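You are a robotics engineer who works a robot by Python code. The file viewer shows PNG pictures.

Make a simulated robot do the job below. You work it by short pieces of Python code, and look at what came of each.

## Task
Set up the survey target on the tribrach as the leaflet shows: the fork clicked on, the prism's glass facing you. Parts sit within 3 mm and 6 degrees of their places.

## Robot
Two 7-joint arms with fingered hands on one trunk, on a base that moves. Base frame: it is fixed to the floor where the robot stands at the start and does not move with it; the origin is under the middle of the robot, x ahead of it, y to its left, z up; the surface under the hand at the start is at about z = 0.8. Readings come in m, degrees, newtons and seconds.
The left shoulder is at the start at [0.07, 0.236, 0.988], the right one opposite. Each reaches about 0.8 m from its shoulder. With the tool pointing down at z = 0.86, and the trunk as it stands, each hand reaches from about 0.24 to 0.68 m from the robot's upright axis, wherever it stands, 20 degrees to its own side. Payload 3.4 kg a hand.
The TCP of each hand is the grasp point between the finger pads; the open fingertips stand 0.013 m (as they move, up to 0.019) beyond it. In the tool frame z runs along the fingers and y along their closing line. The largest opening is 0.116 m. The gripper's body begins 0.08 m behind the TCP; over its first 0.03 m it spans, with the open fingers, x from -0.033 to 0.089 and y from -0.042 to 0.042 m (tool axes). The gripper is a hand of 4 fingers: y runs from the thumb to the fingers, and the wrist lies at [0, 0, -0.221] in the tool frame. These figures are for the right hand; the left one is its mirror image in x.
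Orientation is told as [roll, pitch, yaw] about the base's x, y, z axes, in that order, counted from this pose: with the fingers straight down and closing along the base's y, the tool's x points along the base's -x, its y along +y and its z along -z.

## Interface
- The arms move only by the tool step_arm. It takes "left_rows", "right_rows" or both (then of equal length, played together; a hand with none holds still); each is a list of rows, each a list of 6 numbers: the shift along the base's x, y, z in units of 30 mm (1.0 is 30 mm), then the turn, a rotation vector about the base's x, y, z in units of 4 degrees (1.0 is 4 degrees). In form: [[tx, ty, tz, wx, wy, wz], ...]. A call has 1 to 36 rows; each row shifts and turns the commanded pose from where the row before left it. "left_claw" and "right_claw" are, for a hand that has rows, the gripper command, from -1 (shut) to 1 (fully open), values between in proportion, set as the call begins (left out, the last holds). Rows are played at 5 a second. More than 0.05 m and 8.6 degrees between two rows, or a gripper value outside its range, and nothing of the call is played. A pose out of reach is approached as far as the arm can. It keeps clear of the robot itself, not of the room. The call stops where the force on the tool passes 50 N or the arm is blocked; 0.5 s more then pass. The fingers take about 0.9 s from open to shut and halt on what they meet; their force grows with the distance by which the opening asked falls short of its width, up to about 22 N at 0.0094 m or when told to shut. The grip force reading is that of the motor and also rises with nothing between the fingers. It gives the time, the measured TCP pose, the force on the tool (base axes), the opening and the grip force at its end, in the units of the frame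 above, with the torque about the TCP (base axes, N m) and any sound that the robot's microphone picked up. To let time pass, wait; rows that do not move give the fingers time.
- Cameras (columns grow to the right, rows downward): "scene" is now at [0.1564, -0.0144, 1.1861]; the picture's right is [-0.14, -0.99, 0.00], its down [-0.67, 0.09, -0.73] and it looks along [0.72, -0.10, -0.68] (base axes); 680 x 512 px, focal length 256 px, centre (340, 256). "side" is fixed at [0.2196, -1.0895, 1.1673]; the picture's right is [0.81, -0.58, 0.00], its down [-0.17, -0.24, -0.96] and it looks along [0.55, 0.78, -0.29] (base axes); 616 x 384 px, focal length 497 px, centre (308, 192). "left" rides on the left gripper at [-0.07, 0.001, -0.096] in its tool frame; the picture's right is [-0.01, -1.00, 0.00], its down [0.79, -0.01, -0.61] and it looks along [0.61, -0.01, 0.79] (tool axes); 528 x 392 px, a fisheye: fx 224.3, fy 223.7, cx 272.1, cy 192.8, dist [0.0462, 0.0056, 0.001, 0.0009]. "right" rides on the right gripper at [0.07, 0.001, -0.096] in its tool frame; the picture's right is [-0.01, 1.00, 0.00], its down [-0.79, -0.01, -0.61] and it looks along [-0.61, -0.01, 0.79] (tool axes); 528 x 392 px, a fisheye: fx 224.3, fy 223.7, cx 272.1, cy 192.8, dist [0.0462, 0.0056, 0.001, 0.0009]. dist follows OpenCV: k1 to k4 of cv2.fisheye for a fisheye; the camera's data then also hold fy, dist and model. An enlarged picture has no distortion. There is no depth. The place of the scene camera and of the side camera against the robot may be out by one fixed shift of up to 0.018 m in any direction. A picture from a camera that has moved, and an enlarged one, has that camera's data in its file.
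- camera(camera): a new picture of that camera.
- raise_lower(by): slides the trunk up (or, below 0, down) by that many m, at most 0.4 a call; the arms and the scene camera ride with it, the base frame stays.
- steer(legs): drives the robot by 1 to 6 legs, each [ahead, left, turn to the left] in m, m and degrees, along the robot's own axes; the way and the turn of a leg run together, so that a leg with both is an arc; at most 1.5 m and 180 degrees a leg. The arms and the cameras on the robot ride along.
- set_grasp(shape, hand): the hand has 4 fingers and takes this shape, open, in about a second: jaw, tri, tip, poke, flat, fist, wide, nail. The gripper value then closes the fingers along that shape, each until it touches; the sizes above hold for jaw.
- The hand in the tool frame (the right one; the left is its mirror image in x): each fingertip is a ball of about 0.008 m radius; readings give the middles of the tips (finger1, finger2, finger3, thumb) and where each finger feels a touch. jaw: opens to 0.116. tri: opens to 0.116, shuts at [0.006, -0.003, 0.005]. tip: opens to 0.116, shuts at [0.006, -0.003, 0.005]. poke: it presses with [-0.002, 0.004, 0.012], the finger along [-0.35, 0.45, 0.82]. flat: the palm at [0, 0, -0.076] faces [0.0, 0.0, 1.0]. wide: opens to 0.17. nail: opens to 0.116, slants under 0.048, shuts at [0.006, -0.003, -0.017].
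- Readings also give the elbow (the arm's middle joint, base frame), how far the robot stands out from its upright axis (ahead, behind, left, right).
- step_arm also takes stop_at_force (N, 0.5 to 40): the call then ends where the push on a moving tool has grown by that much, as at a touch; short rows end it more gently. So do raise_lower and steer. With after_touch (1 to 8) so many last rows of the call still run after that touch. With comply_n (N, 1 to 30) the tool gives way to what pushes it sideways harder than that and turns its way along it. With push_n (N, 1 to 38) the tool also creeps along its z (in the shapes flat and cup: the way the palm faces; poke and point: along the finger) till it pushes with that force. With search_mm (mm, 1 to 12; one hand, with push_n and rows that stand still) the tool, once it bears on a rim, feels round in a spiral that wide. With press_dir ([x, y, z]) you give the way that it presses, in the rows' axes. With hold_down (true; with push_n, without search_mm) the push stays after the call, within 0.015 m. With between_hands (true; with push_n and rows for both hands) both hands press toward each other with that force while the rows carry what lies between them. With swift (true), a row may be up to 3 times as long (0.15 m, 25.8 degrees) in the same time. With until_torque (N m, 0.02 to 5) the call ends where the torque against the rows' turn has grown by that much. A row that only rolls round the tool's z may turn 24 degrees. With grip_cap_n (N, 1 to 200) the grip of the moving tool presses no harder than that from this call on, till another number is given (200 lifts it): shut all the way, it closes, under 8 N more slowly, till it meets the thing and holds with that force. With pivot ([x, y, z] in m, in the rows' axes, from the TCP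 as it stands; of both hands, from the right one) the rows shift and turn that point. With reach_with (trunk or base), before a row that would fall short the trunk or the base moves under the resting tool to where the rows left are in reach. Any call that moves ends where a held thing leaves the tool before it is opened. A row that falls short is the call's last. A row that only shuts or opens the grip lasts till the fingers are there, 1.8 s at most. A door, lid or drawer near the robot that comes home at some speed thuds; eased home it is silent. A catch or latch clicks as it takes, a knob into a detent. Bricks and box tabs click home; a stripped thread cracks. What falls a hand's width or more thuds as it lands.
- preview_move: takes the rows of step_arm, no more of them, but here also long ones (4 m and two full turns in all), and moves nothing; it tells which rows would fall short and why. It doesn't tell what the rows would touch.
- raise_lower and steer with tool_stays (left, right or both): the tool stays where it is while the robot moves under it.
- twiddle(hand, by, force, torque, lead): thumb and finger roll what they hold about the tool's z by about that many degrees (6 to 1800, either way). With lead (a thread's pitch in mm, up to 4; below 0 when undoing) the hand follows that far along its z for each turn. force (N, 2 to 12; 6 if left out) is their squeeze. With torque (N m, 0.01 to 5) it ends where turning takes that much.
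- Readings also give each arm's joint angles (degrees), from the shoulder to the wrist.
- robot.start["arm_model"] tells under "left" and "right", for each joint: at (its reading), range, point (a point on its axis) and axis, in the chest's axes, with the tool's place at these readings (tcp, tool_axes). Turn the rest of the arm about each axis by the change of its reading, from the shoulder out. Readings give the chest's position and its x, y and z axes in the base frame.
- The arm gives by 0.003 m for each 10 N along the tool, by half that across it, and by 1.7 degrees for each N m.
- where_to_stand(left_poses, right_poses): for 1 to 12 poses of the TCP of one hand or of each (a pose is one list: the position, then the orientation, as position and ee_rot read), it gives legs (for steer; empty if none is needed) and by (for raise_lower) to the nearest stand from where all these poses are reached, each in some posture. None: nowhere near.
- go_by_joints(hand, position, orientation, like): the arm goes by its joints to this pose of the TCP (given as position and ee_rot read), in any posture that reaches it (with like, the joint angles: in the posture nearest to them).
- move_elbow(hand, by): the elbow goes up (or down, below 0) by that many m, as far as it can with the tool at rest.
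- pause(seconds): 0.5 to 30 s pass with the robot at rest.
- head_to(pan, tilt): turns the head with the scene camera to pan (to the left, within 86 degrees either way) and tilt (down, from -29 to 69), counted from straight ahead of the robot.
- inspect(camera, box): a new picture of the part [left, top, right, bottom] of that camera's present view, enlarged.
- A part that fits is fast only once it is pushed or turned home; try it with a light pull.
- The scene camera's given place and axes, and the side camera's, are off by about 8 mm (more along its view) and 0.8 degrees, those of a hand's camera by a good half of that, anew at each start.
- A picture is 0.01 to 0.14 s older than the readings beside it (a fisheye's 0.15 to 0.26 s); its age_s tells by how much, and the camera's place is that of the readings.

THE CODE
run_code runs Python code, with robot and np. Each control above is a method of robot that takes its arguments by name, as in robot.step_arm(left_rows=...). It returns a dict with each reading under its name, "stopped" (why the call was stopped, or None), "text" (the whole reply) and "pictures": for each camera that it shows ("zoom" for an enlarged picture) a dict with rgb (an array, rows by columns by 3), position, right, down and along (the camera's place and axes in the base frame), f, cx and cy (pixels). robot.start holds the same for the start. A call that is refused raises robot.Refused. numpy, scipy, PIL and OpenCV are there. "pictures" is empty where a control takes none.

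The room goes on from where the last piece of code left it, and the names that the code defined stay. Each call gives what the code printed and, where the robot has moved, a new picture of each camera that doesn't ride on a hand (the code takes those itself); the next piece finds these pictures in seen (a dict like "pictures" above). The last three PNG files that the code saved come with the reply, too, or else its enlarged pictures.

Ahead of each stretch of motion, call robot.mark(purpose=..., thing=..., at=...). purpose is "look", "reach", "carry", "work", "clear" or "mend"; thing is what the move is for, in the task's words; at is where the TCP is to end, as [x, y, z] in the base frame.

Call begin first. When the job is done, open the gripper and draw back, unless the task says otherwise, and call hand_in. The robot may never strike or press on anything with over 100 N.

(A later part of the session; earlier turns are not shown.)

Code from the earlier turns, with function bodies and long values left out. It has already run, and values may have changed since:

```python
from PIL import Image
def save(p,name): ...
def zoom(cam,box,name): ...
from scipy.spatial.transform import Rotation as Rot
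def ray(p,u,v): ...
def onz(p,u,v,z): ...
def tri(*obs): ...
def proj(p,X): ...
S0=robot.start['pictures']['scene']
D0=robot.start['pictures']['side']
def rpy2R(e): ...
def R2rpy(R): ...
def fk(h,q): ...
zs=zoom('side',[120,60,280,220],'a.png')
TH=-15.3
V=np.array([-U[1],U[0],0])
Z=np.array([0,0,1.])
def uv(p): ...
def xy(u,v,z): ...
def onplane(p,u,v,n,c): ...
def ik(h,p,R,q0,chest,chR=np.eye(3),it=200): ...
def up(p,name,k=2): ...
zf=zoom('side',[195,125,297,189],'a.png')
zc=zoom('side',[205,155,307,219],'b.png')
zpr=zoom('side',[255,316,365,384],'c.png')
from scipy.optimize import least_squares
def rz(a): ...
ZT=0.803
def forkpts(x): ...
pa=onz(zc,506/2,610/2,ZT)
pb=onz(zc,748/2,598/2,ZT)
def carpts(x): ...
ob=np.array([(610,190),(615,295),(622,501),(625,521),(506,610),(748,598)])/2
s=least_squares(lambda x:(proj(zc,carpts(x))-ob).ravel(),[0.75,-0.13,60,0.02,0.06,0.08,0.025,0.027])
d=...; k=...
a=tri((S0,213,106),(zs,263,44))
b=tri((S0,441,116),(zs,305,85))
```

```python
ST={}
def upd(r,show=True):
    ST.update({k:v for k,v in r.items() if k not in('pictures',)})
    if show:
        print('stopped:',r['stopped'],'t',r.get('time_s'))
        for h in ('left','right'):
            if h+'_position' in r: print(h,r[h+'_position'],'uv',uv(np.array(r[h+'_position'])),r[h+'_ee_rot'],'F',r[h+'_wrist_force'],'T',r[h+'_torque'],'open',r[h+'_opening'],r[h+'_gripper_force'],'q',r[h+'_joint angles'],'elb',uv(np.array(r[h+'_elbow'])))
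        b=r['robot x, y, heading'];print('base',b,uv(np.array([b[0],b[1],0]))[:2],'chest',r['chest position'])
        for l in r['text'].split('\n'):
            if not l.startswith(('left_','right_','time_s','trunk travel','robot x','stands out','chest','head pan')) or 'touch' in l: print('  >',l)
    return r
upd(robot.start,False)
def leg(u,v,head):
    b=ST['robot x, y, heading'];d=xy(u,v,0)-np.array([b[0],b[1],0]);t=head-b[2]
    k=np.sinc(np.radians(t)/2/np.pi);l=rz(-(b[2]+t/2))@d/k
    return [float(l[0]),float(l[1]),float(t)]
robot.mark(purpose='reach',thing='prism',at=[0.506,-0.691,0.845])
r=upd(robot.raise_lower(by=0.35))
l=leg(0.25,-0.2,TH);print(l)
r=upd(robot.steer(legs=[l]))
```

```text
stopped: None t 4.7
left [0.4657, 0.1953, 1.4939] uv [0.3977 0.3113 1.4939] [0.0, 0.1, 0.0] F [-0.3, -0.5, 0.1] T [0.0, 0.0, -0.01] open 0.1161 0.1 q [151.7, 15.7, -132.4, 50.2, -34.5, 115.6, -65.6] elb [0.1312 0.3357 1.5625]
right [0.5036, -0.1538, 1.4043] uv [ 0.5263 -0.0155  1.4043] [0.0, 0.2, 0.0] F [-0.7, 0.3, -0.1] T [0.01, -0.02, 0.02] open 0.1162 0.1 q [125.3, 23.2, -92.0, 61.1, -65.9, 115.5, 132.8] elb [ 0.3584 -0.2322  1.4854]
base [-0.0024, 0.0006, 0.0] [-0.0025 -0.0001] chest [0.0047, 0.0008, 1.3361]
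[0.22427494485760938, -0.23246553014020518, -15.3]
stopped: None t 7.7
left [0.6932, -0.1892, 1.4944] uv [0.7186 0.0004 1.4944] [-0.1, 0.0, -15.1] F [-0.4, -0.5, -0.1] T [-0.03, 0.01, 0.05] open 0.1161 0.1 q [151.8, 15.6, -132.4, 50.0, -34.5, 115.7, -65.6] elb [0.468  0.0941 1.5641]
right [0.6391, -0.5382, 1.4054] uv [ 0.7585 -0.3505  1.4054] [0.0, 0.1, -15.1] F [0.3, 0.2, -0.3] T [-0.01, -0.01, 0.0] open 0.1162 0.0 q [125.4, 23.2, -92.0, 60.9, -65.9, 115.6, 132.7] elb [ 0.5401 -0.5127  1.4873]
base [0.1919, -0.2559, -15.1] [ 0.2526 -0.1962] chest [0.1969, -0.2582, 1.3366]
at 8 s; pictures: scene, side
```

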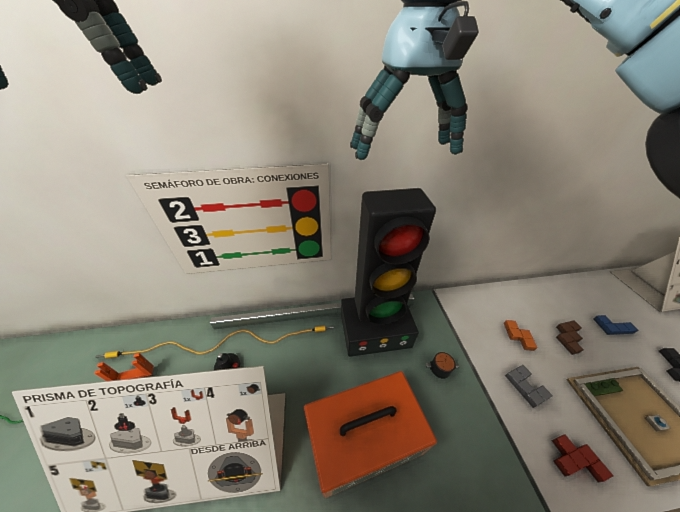

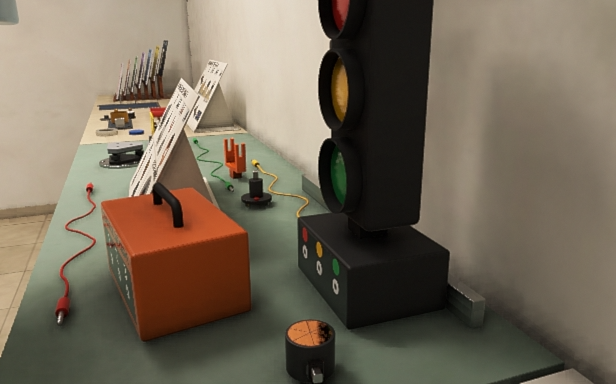

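```python
S1=seen['scene']
z1=zoom('scene',[387,322,500,407],'a.png');up(z1,'a.png')
z2=zoom('scene',[172,320,285,405],'b.png');up(z2,'b.png')
z3=zoom('scene',[70,325,183,410],'c.png');up(z3,'c.png')
print({k:v for k,v in S1.items() if k!='rgb'})
```

```text
{'position': array([ 0.341 , -0.3122,  1.5335]), 'right': array([-0.3917, -0.9201,  0.0008]), 'down': array([-0.6267,  0.2662, -0.7323]), 'along': array([ 0.6736, -0.2874, -0.681 ]), 'f': 255.5, 'cx': 340.0, 'cy': 256.0, 'age_s': 0.1}
at 8 s; pictures: a.png, b.png, c.png
```

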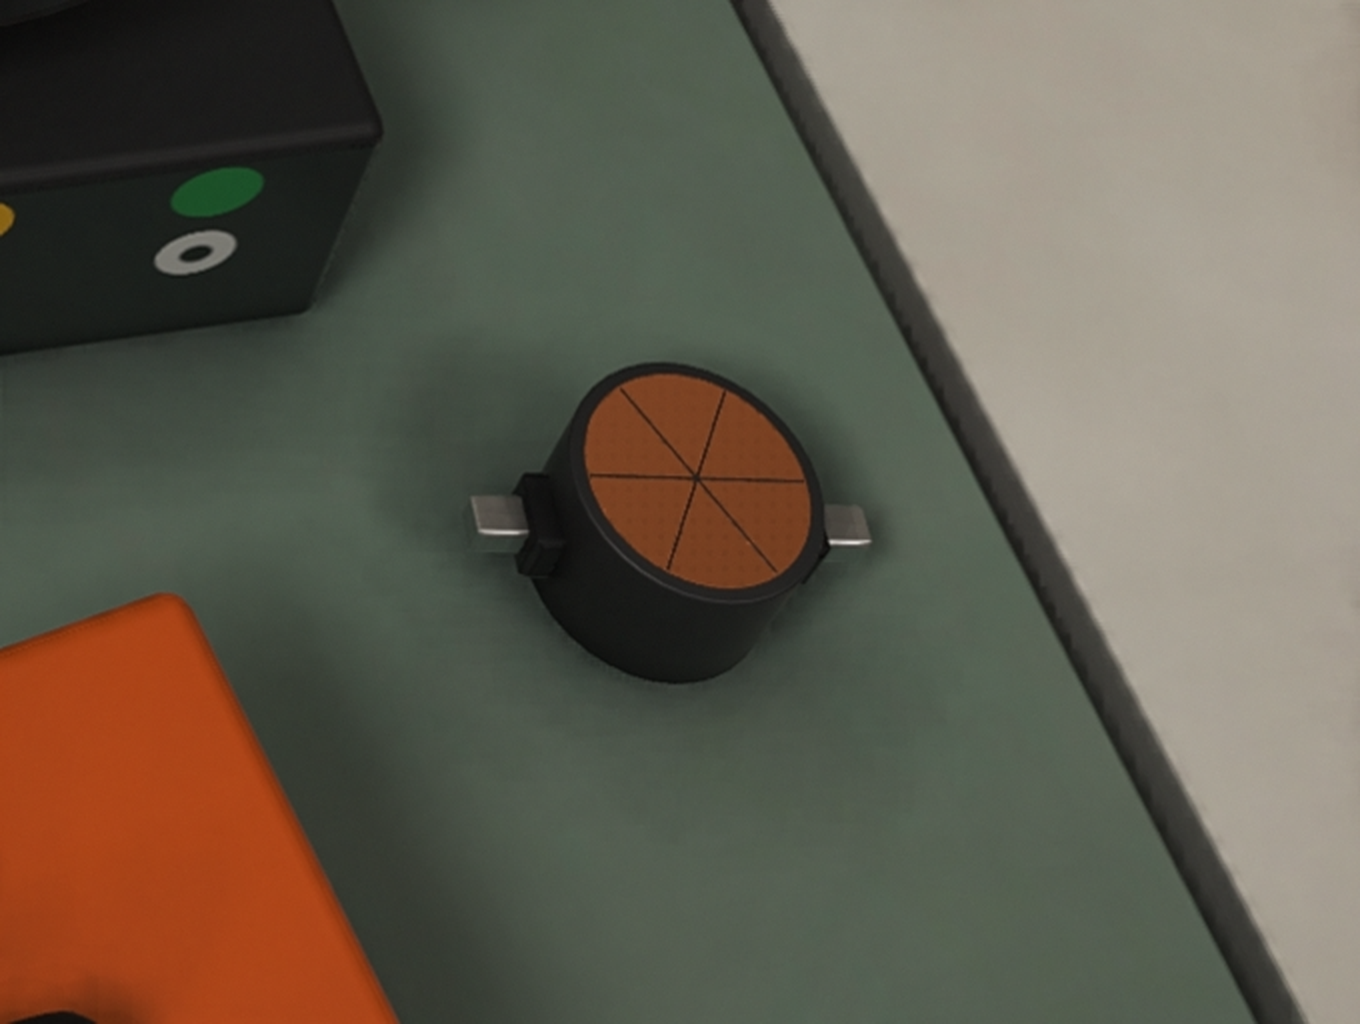

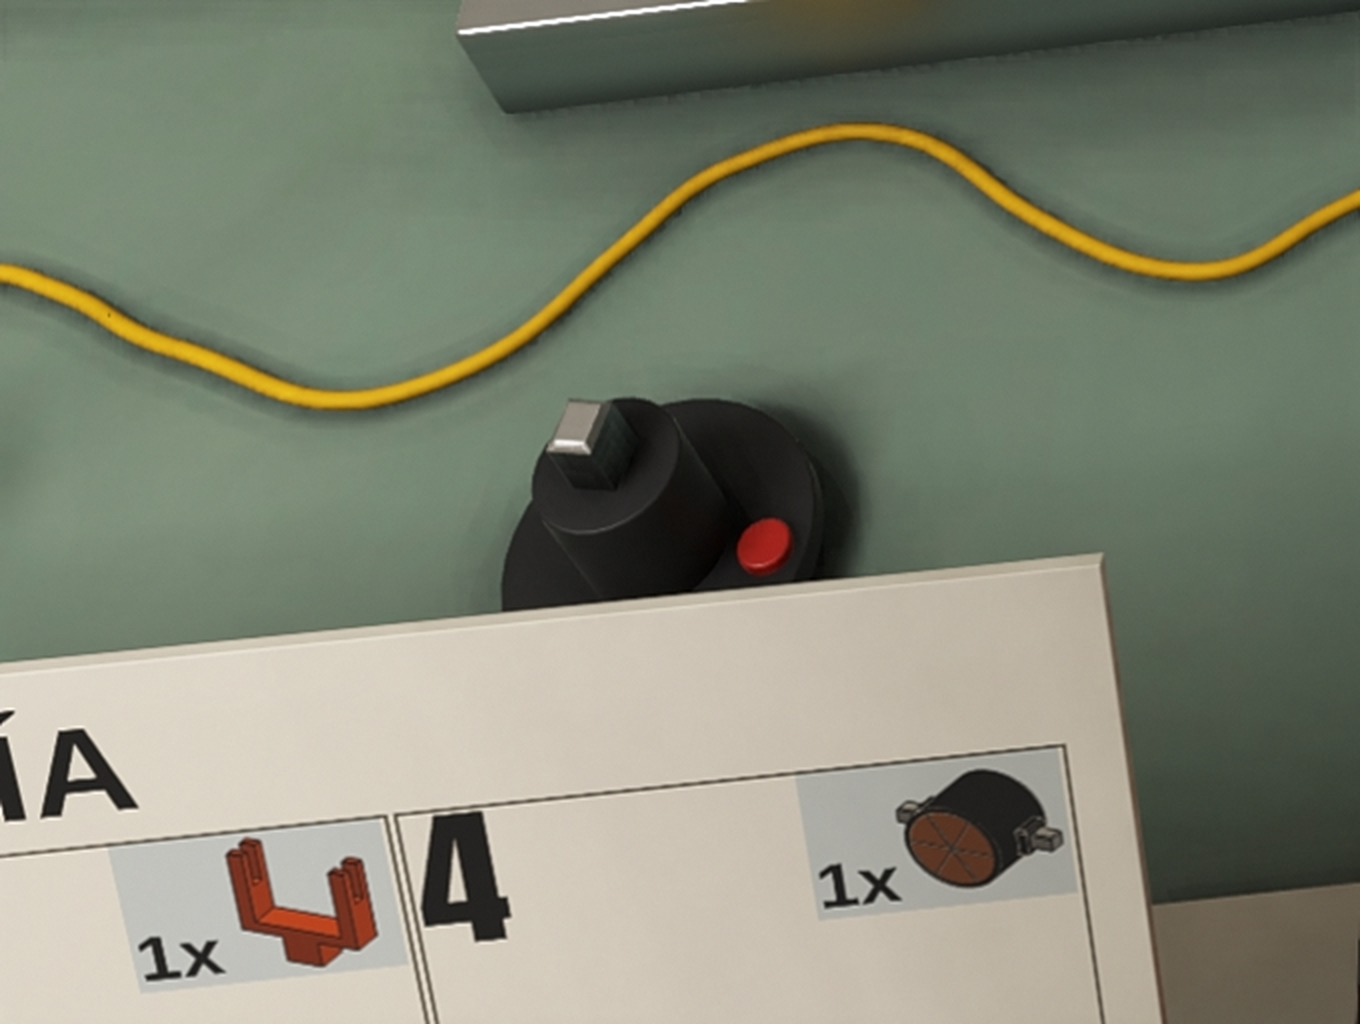

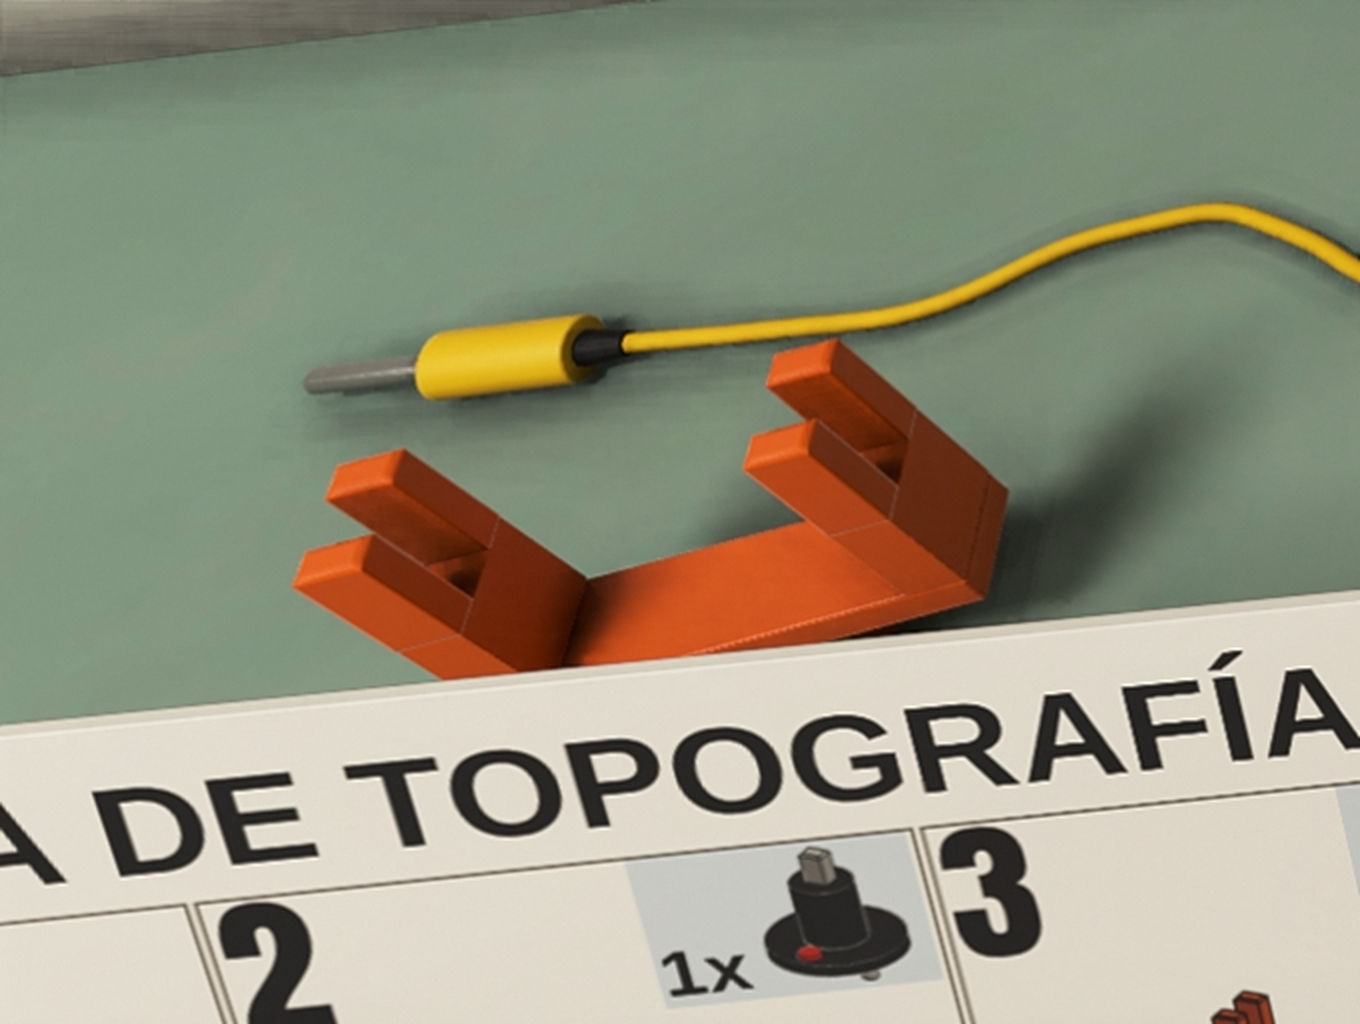

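```python
print('prism',tri((z1,697/2,479/2),(zpr,619/2,191/2)),tri((z1,697/2,479/2),(S0,626,228)))
a=onz(z1,590/2,476/2,0.85);b=onz(z1,803/2,481/2,0.85);print(onz(z1,697/2,479/2,0.85),np.degrees(np.arctan2(*(b-a)[1::-1])))
print('spigot top',tri((z2,579/2,423/2),(zc,610/2,190/2)),'dot',tri((z2,764/2,544/2),(zc,625/2,521/2)))
a=onz(z2,579/2,423/2,0.881);b=onz(z2,764/2,544/2,0.823);print(a,b,np.degrees(np.arctan2(*(a-b)[1::-1])))
T=[onz(z3,u/2,v/2,0.904) for u,v in [(334,562),(365,473),(781,446),(802,361)]];c=np.mean(T,0);d=(T[0]+T[1]-T[2]-T[3]);print('fork',c,np.degrees(np.arctan2(d[1],d[0]))-90,np.linalg.norm(d)/2,np.linalg.norm(T[0]-T[1]))
print('light top',uv(onplane(S1,397,190,V,-0.375)))
from scipy.spatial.transform import Slerp
from scipy.interpolate import PchipInterpolator
def pose(h): return np.array(ST[h+'_position']),rpy2R(ST[h+'_ee_rot'])
def path(h,wps,n=None,vmax=0.035,wmax=6.5,start=None,ease=True):
    """wps: list of (pos,R); smooth path through them -> rows"""
    p0,Rr=start if start else pose(h)
    P=[p0]+[np.array(w[0],float) for w in wps];Rs=[Rr]+[w[1] for w in wps]
    ro=Rot.from_matrix(np.array(Rs))
    seg=[max(np.linalg.norm(P[i+1]-P[i])/vmax,np.degrees((ro[i+1]*ro[i].inv()).magnitude())/wmax,1e-3) for i in range(len(wps))]
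    t=np.r_[0,np.cumsum(seg)]
    if n is None: n=max(1,int(np.ceil(t[-1]*(1.15 if ease else 1)))+(1 if ease else 0))
    s=np.linspace(0,1,n+1)
    if ease and n>=3:
        w=np.minimum(1,np.minimum(np.arange(n)+1,n-np.arange(n))/2.5);s=np.r_[0,np.cumsum(w)/w.sum()]
    tt=np.clip(s*t[-1],0,t[-1]);PP=PchipInterpolator(t,np.array(P))(tt);RR=Slerp(t,ro)(tt)
    rows=[[*((PP[i+1]-PP[i])/0.03),*(np.degrees((RR[i+1]*RR[i].inv()).as_rotvec())/4)] for i in range(n)]
    return [[float(x) for x in r_] for r_ in rows]
def chk(rows):
    a=np.array(rows);print(len(rows),'rows; max step',np.linalg.norm(a[:,:3],axis=1).max()*0.03,np.linalg.norm(a[:,3:],axis=1).max()*4)
def Y(y): return rpy2R([0,0,y])
PP_=np.array([0.507,-0.692,0.85]);CP_=np.array([0.757,-0.130,0.881])
rr=path('right',[(xy(0.68,-0.50,1.30),Y(20)),(PP_+[0,0,0.10],Y(64.7))],n=22);chk(rr)
lr=path('left',[(xy(0.76,0.06,1.25),Y(25)),(CP_+[0,0,0.07],Y(62.5))],n=22);chk(lr)
r=robot.preview_move(left_rows=lr,right_rows=rr);print(r['text'])
```

```text
prism (array([ 0.5109, -0.6934,  0.8525]), [0.0056, 0.0056]) (array([ 0.5169, -0.6982,  0.8495]), [0.0003, 0.0003])
[ 0.517  -0.6978  0.85  ] -114.41510353390106
spigot top (array([ 0.7499, -0.1458,  0.8869]), [0.0023, 0.0023]) dot (array([ 0.7386, -0.1681,  0.8302]), [0.0026, 0.0026])
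[ 0.7562 -0.1448  0.881 ] [ 0.7455 -0.1673  0.823 ] 64.65087048840593
fork [0.8196 0.0857 0.904 ] -5.6463241640799 0.07988493491923514 0.01916572900624171
light top [ 0.8254 -0.375   1.2994]
22 rows; max step 0.03295105571257008 4.760843554323435
22 rows; max step 0.027704389148877132 4.273948052307641
every row is in reach
left fingertips at the last pose, as now bent (base frame): [[0.706, -0.084, 0.946], [0.688, -0.117, 0.946], [0.805, -0.178, 0.946], [0.823, -0.145, 0.946]]
right fingertips at the last pose, as now bent (base frame): [[0.439, -0.681, 0.946], [0.455, -0.646, 0.946], [0.575, -0.703, 0.946], [0.558, -0.737, 0.946]]
at 8 s; pictures: scene, side
```

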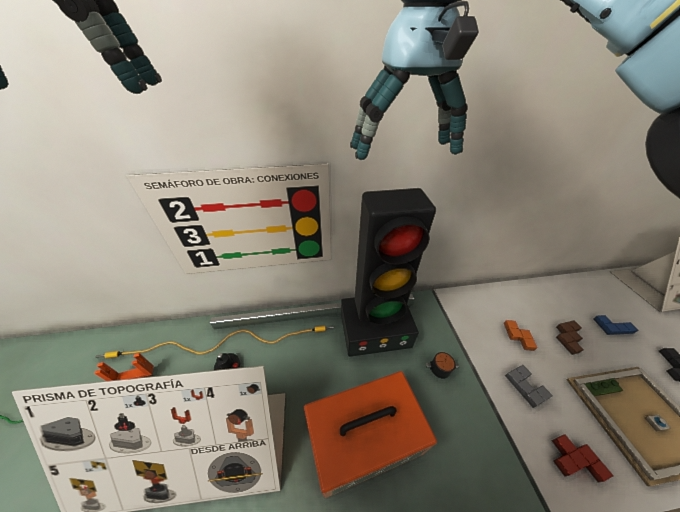

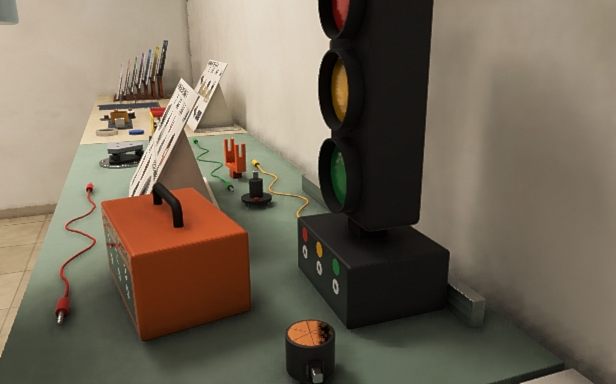

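```python
PICS={}
def cam(c,key=None,name=None,k=2):
    p=robot.camera(camera=c)['pictures'][c]
    if c in('left','right'): p['tool']=pose(c)
    if key: PICS[key]=p
    if name: up(p,name,k)
    return p
def zoomat(c,X,half=None,key=None,name=None,k=2):
    p=robot.camera(camera=c)['pictures'][c];u,v=proj(p,X)[0];H,W=p['rgb'].shape[:2]
    hw=half or W/12;hh=hw*H/W
    u=np.clip(u,hw,W-hw);v=np.clip(v,hh,H-hh)
    z=robot.inspect(camera=c,box=[int(u-hw),int(v-hh),int(u+hw),int(v+hh)])['pictures']['zoom']
    if c in('left','right'): z['tool']=pose(c)
    if key: PICS[key]=z
    if name: up(z,name,k)
    return z
cam('left','L1');cam('right','R1')
zoomat('left',[0.755,-0.14,0.85],key='L1car');zoomat('left',[0.82,0.09,0.87],key='L1fork');zoomat('right',[0.512,-0.695,0.85],key='R1prism');zoomat('left',[0.63,0.447,0.855],key='L1trib')
PP_=np.array([0.511,-0.694,0.85]);CP_=np.array([0.756,-0.139,0.881])
rr=path('right',[(xy(0.66,-0.51,1.31),Y(15)),(PP_+[0,0,0.075],Y(65))],n=22);chk(rr)
lr=path('left',[(xy(0.765,0.06,1.25),Y(25)),(CP_+[0,0,0.085],Y(63.5))],n=22);chk(lr)
def claw(w): return float(np.clip(2*w/0.116-1,-1,1))
robot.mark(purpose='reach',thing='prism and carrier',at=[0.511,-0.694,0.925])
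r=upd(robot.step_arm(left_rows=lr,right_rows=rr,left_claw=claw(0.06),right_claw=claw(0.08)))
cam('left','L2','a.png');cam('right','R2','b.png')
```

```text
22 rows; max step 0.03709406718443353 4.184054860444802
22 rows; max step 0.027228220763763855 4.1484232715083715
stopped: None t 13.4
left [0.756, -0.1411, 0.9656] uv [0.7664 0.0634 0.9656] [0.0, 0.0, 63.7] F [-0.4, -0.8, -0.3] T [-0.02, 0.0, 0.0] open 0.0596 0.1 q [95.0, 42.9, -124.4, 85.2, -82.9, 59.4, 28.0] elb [0.5373 0.2074 1.3375]
right [0.5102, -0.6938, 0.9241] uv [ 0.6752 -0.5346  0.9241] [-0.1, 0.1, 65.1] F [-0.4, 0.5, 0.3] T [-0.01, -0.01, 0.01] open 0.0787 0.1 q [89.3, 65.8, -123.6, 102.6, -99.0, 56.6, 49.4] elb [ 0.4587 -0.6731  1.3176]
base [0.1919, -0.2559, -15.1] [ 0.2526 -0.1962] chest [0.1971, -0.2588, 1.3359]
  > left joints allow a turn about the tool's z of: [200.0, -150.0]
  > right joints allow a turn about the tool's z of: [120.0, -220.0]
at 13 s; pictures: scene, side, a.png, b.png
```

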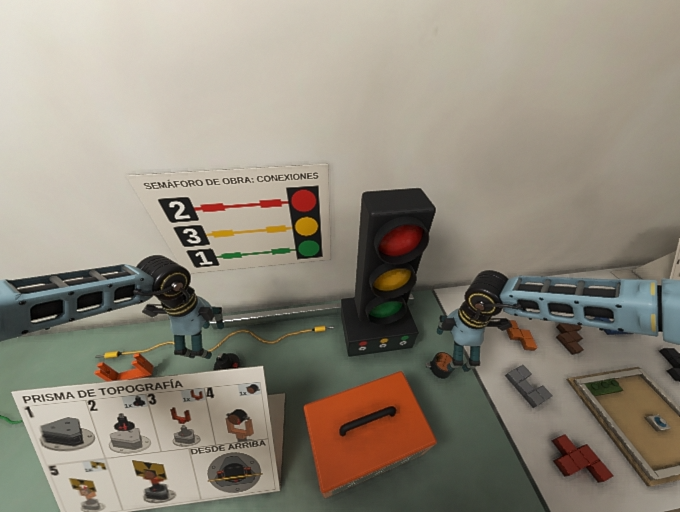

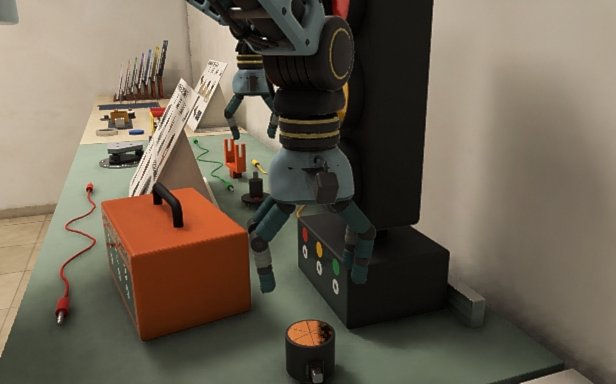

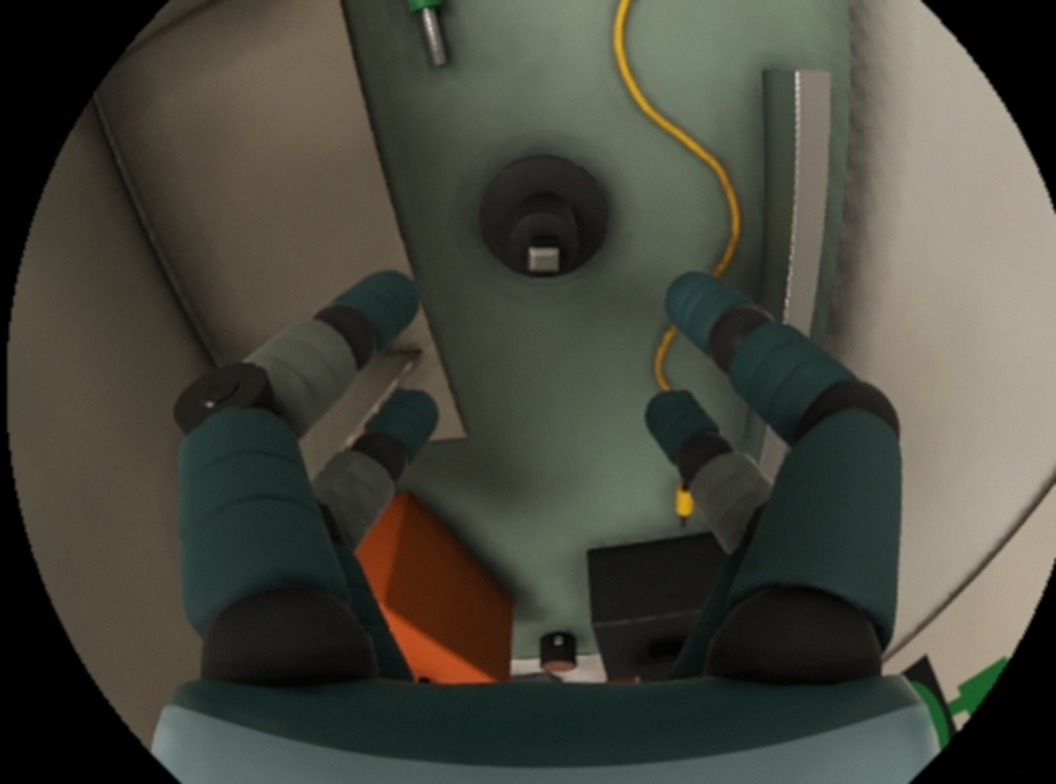

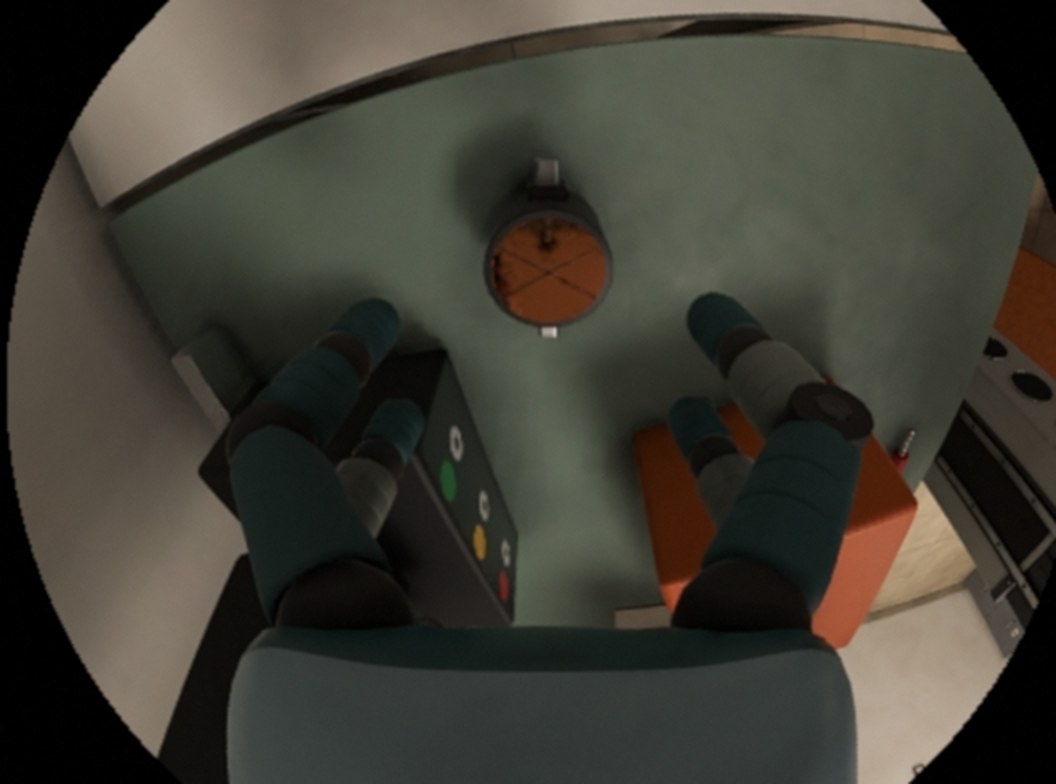

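```python
z=zoomat('left',[0.756,-0.14,0.84],half=50,key='L2car',name='a.png');print(z['rgb'].shape,z['f'])
z=zoomat('right',[0.511,-0.694,0.84],half=60,key='R2prism',name='b.png')
def mosaic(ps,name,k=1):
    ims=[Image.fromarray(p['rgb']) for p in ps];W=sum(i.width for i in ims);H=max(i.height for i in ims)
    m=Image.new('RGB',(W,H));x=0
    for i in ims: m.paste(i,(x,0));x+=i.width
    m.resize((W*k,H*k),Image.LANCZOS).save(name)
mosaic([PICS['L1car'],PICS['L1fork'],PICS['R1prism']],'c.png')
print(ST['left_fingertips'],ST['right_fingertips'])
```

```text
(528, 528, 3) 1073.8
[[-0.0194, 0.0379, 0.0049], [0.0193, 0.0385, 0.0049], [0.019, -0.0385, 0.0055], [-0.0198, -0.038, 0.0041]] [[0.0195, 0.0482, 0.0036], [-0.0187, 0.0474, 0.0045], [-0.0184, -0.0478, 0.0048], [0.0194, -0.0478, 0.004]]
at 13 s; pictures: a.png, b.png, c.png
```

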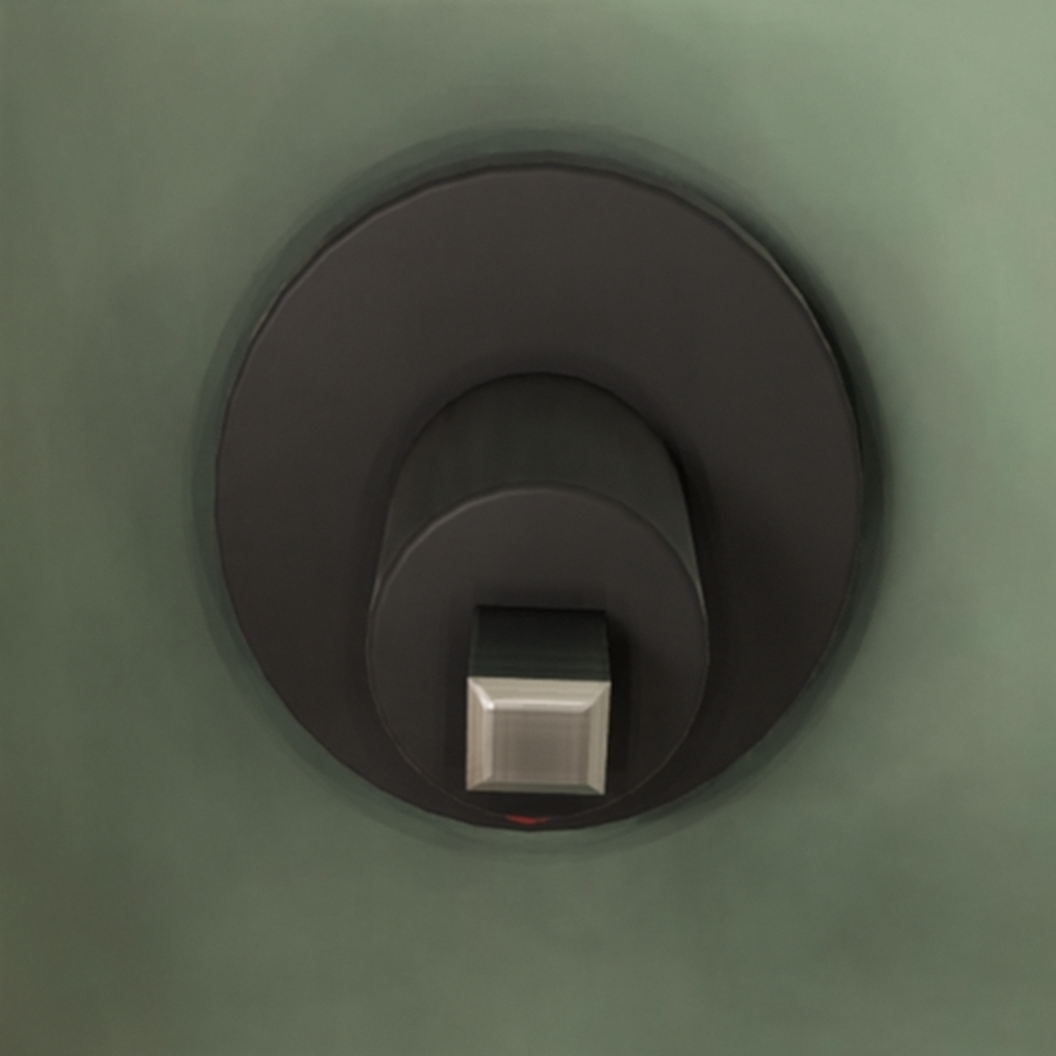

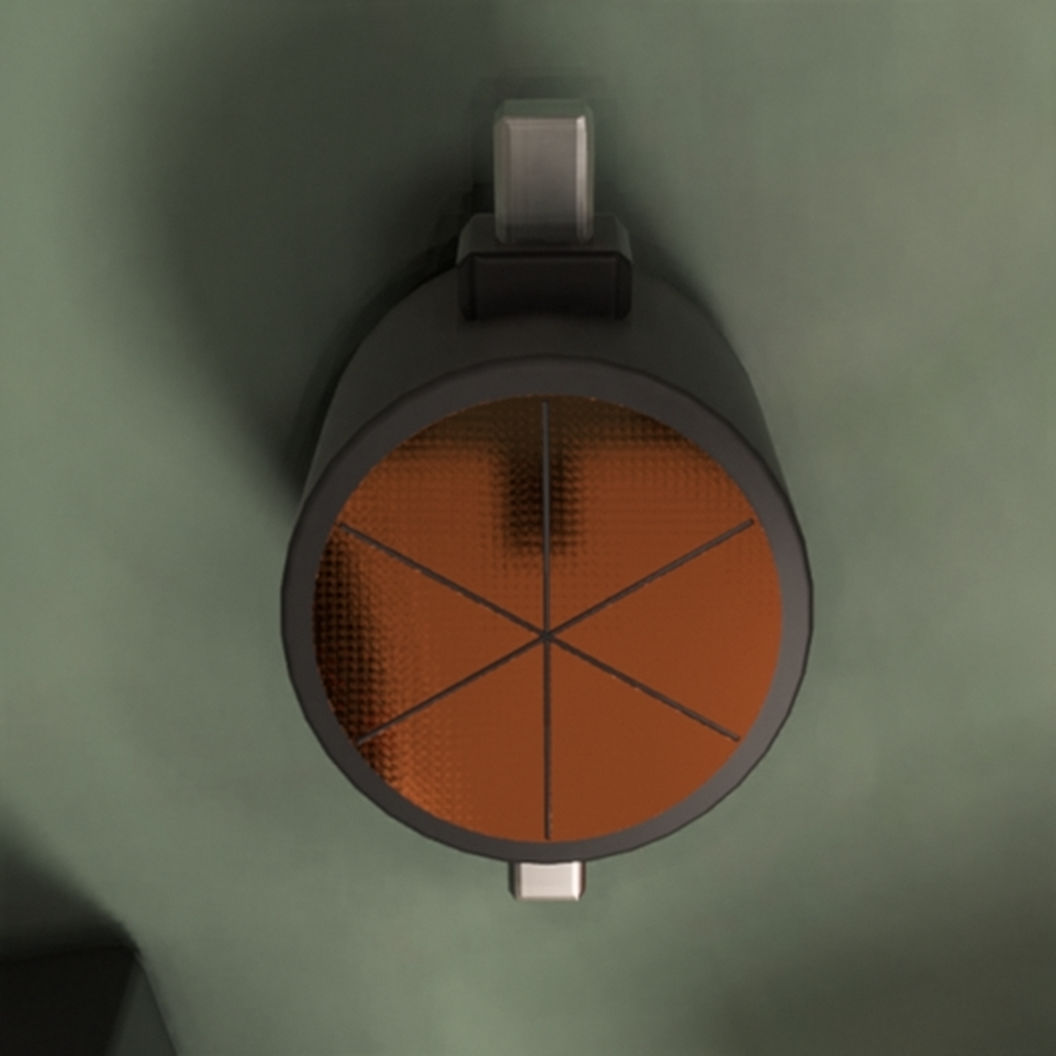

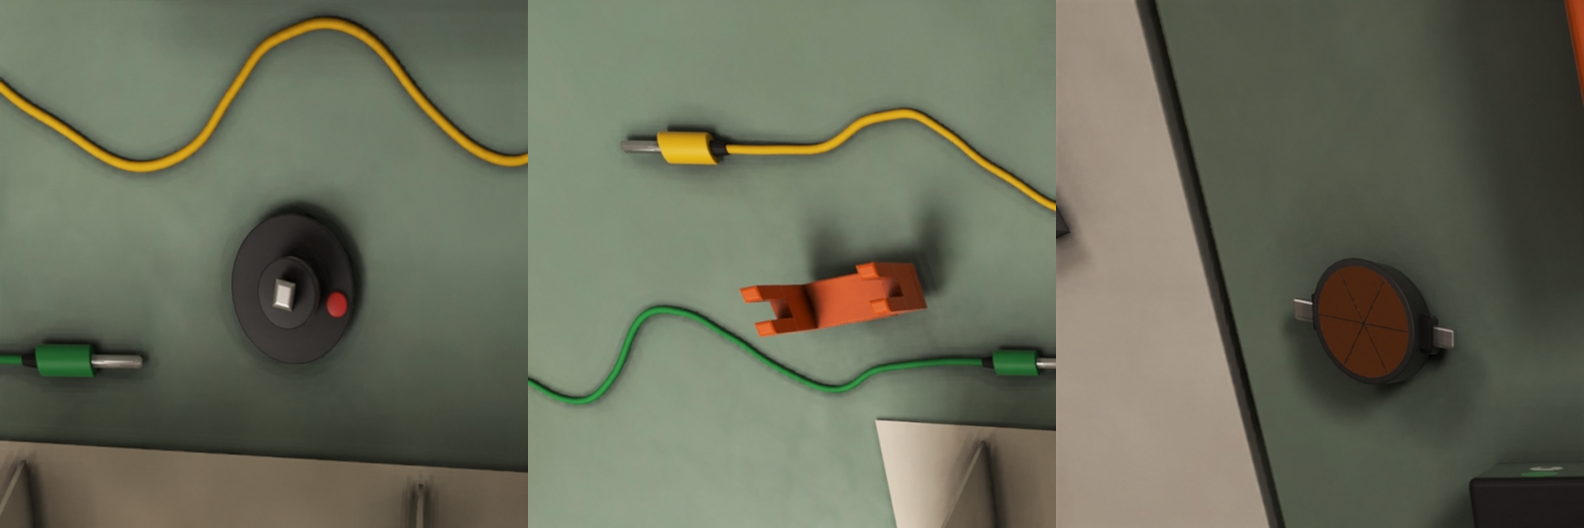

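```python
from PIL import ImageDraw
def overlay(p,name,k=2,pts=None,lines=None,balls=None,gamma=1.0):
    a=(255*(p['rgb']/255.)**gamma).astype(np.uint8)
    im=Image.fromarray(a);im=im.resize((im.width*k,im.height*k),Image.LANCZOS);d=ImageDraw.Draw(im)
    if pts is not None:
        for u,v in proj(p,pts)*k: d.ellipse([u-2,v-2,u+2,v+2],fill=(0,255,255))
    for L in (lines or []):
        q=proj(p,L)*k;d.line([tuple(x) for x in q],fill=(0,255,255),width=1)
    for c,rad in (balls or []):
        w=c-np.array(p['position']);D=np.linalg.norm(w);w/=D;a1=np.cross(w,[0.3,0.5,0.8]);a1/=np.linalg.norm(a1);a2=np.cross(w,a1)
        t=np.linspace(0,2*np.pi,40)[:,None];rr_=rad*D/np.sqrt(D*D-rad*rad)
        q=proj(p,c+rr_*(np.cos(t)*a1+np.sin(t)*a2))*k;d.line([tuple(x) for x in q],fill=(255,255,0),width=1)
    if name: im.save(name)
    return im
def tips(h,clean=True):
    p,R=pose(h);t=np.array(ST[h+'_fingertips']);return t@R.T+p
for h,n in (('left','a.png'),('right','b.png')):
    z=robot.inspect(camera=h,box=[162,110,382,250])['pictures']['zoom'];z['tool']=pose(h);PICS[h[0].upper()+'2tips']=z
    overlay(z,n,3,balls=[(c,0.008) for c in tips(h)],gamma=0.7)
zD=zoom('side',[225,225,405,337],'c.png');PICS['D2tips']=zD
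overlay(zD,'c.png',2,balls=[(c,0.008) for c in tips('right')],gamma=0.7)
```

```text
at 13 s; pictures: a.png, b.png, c.png
```

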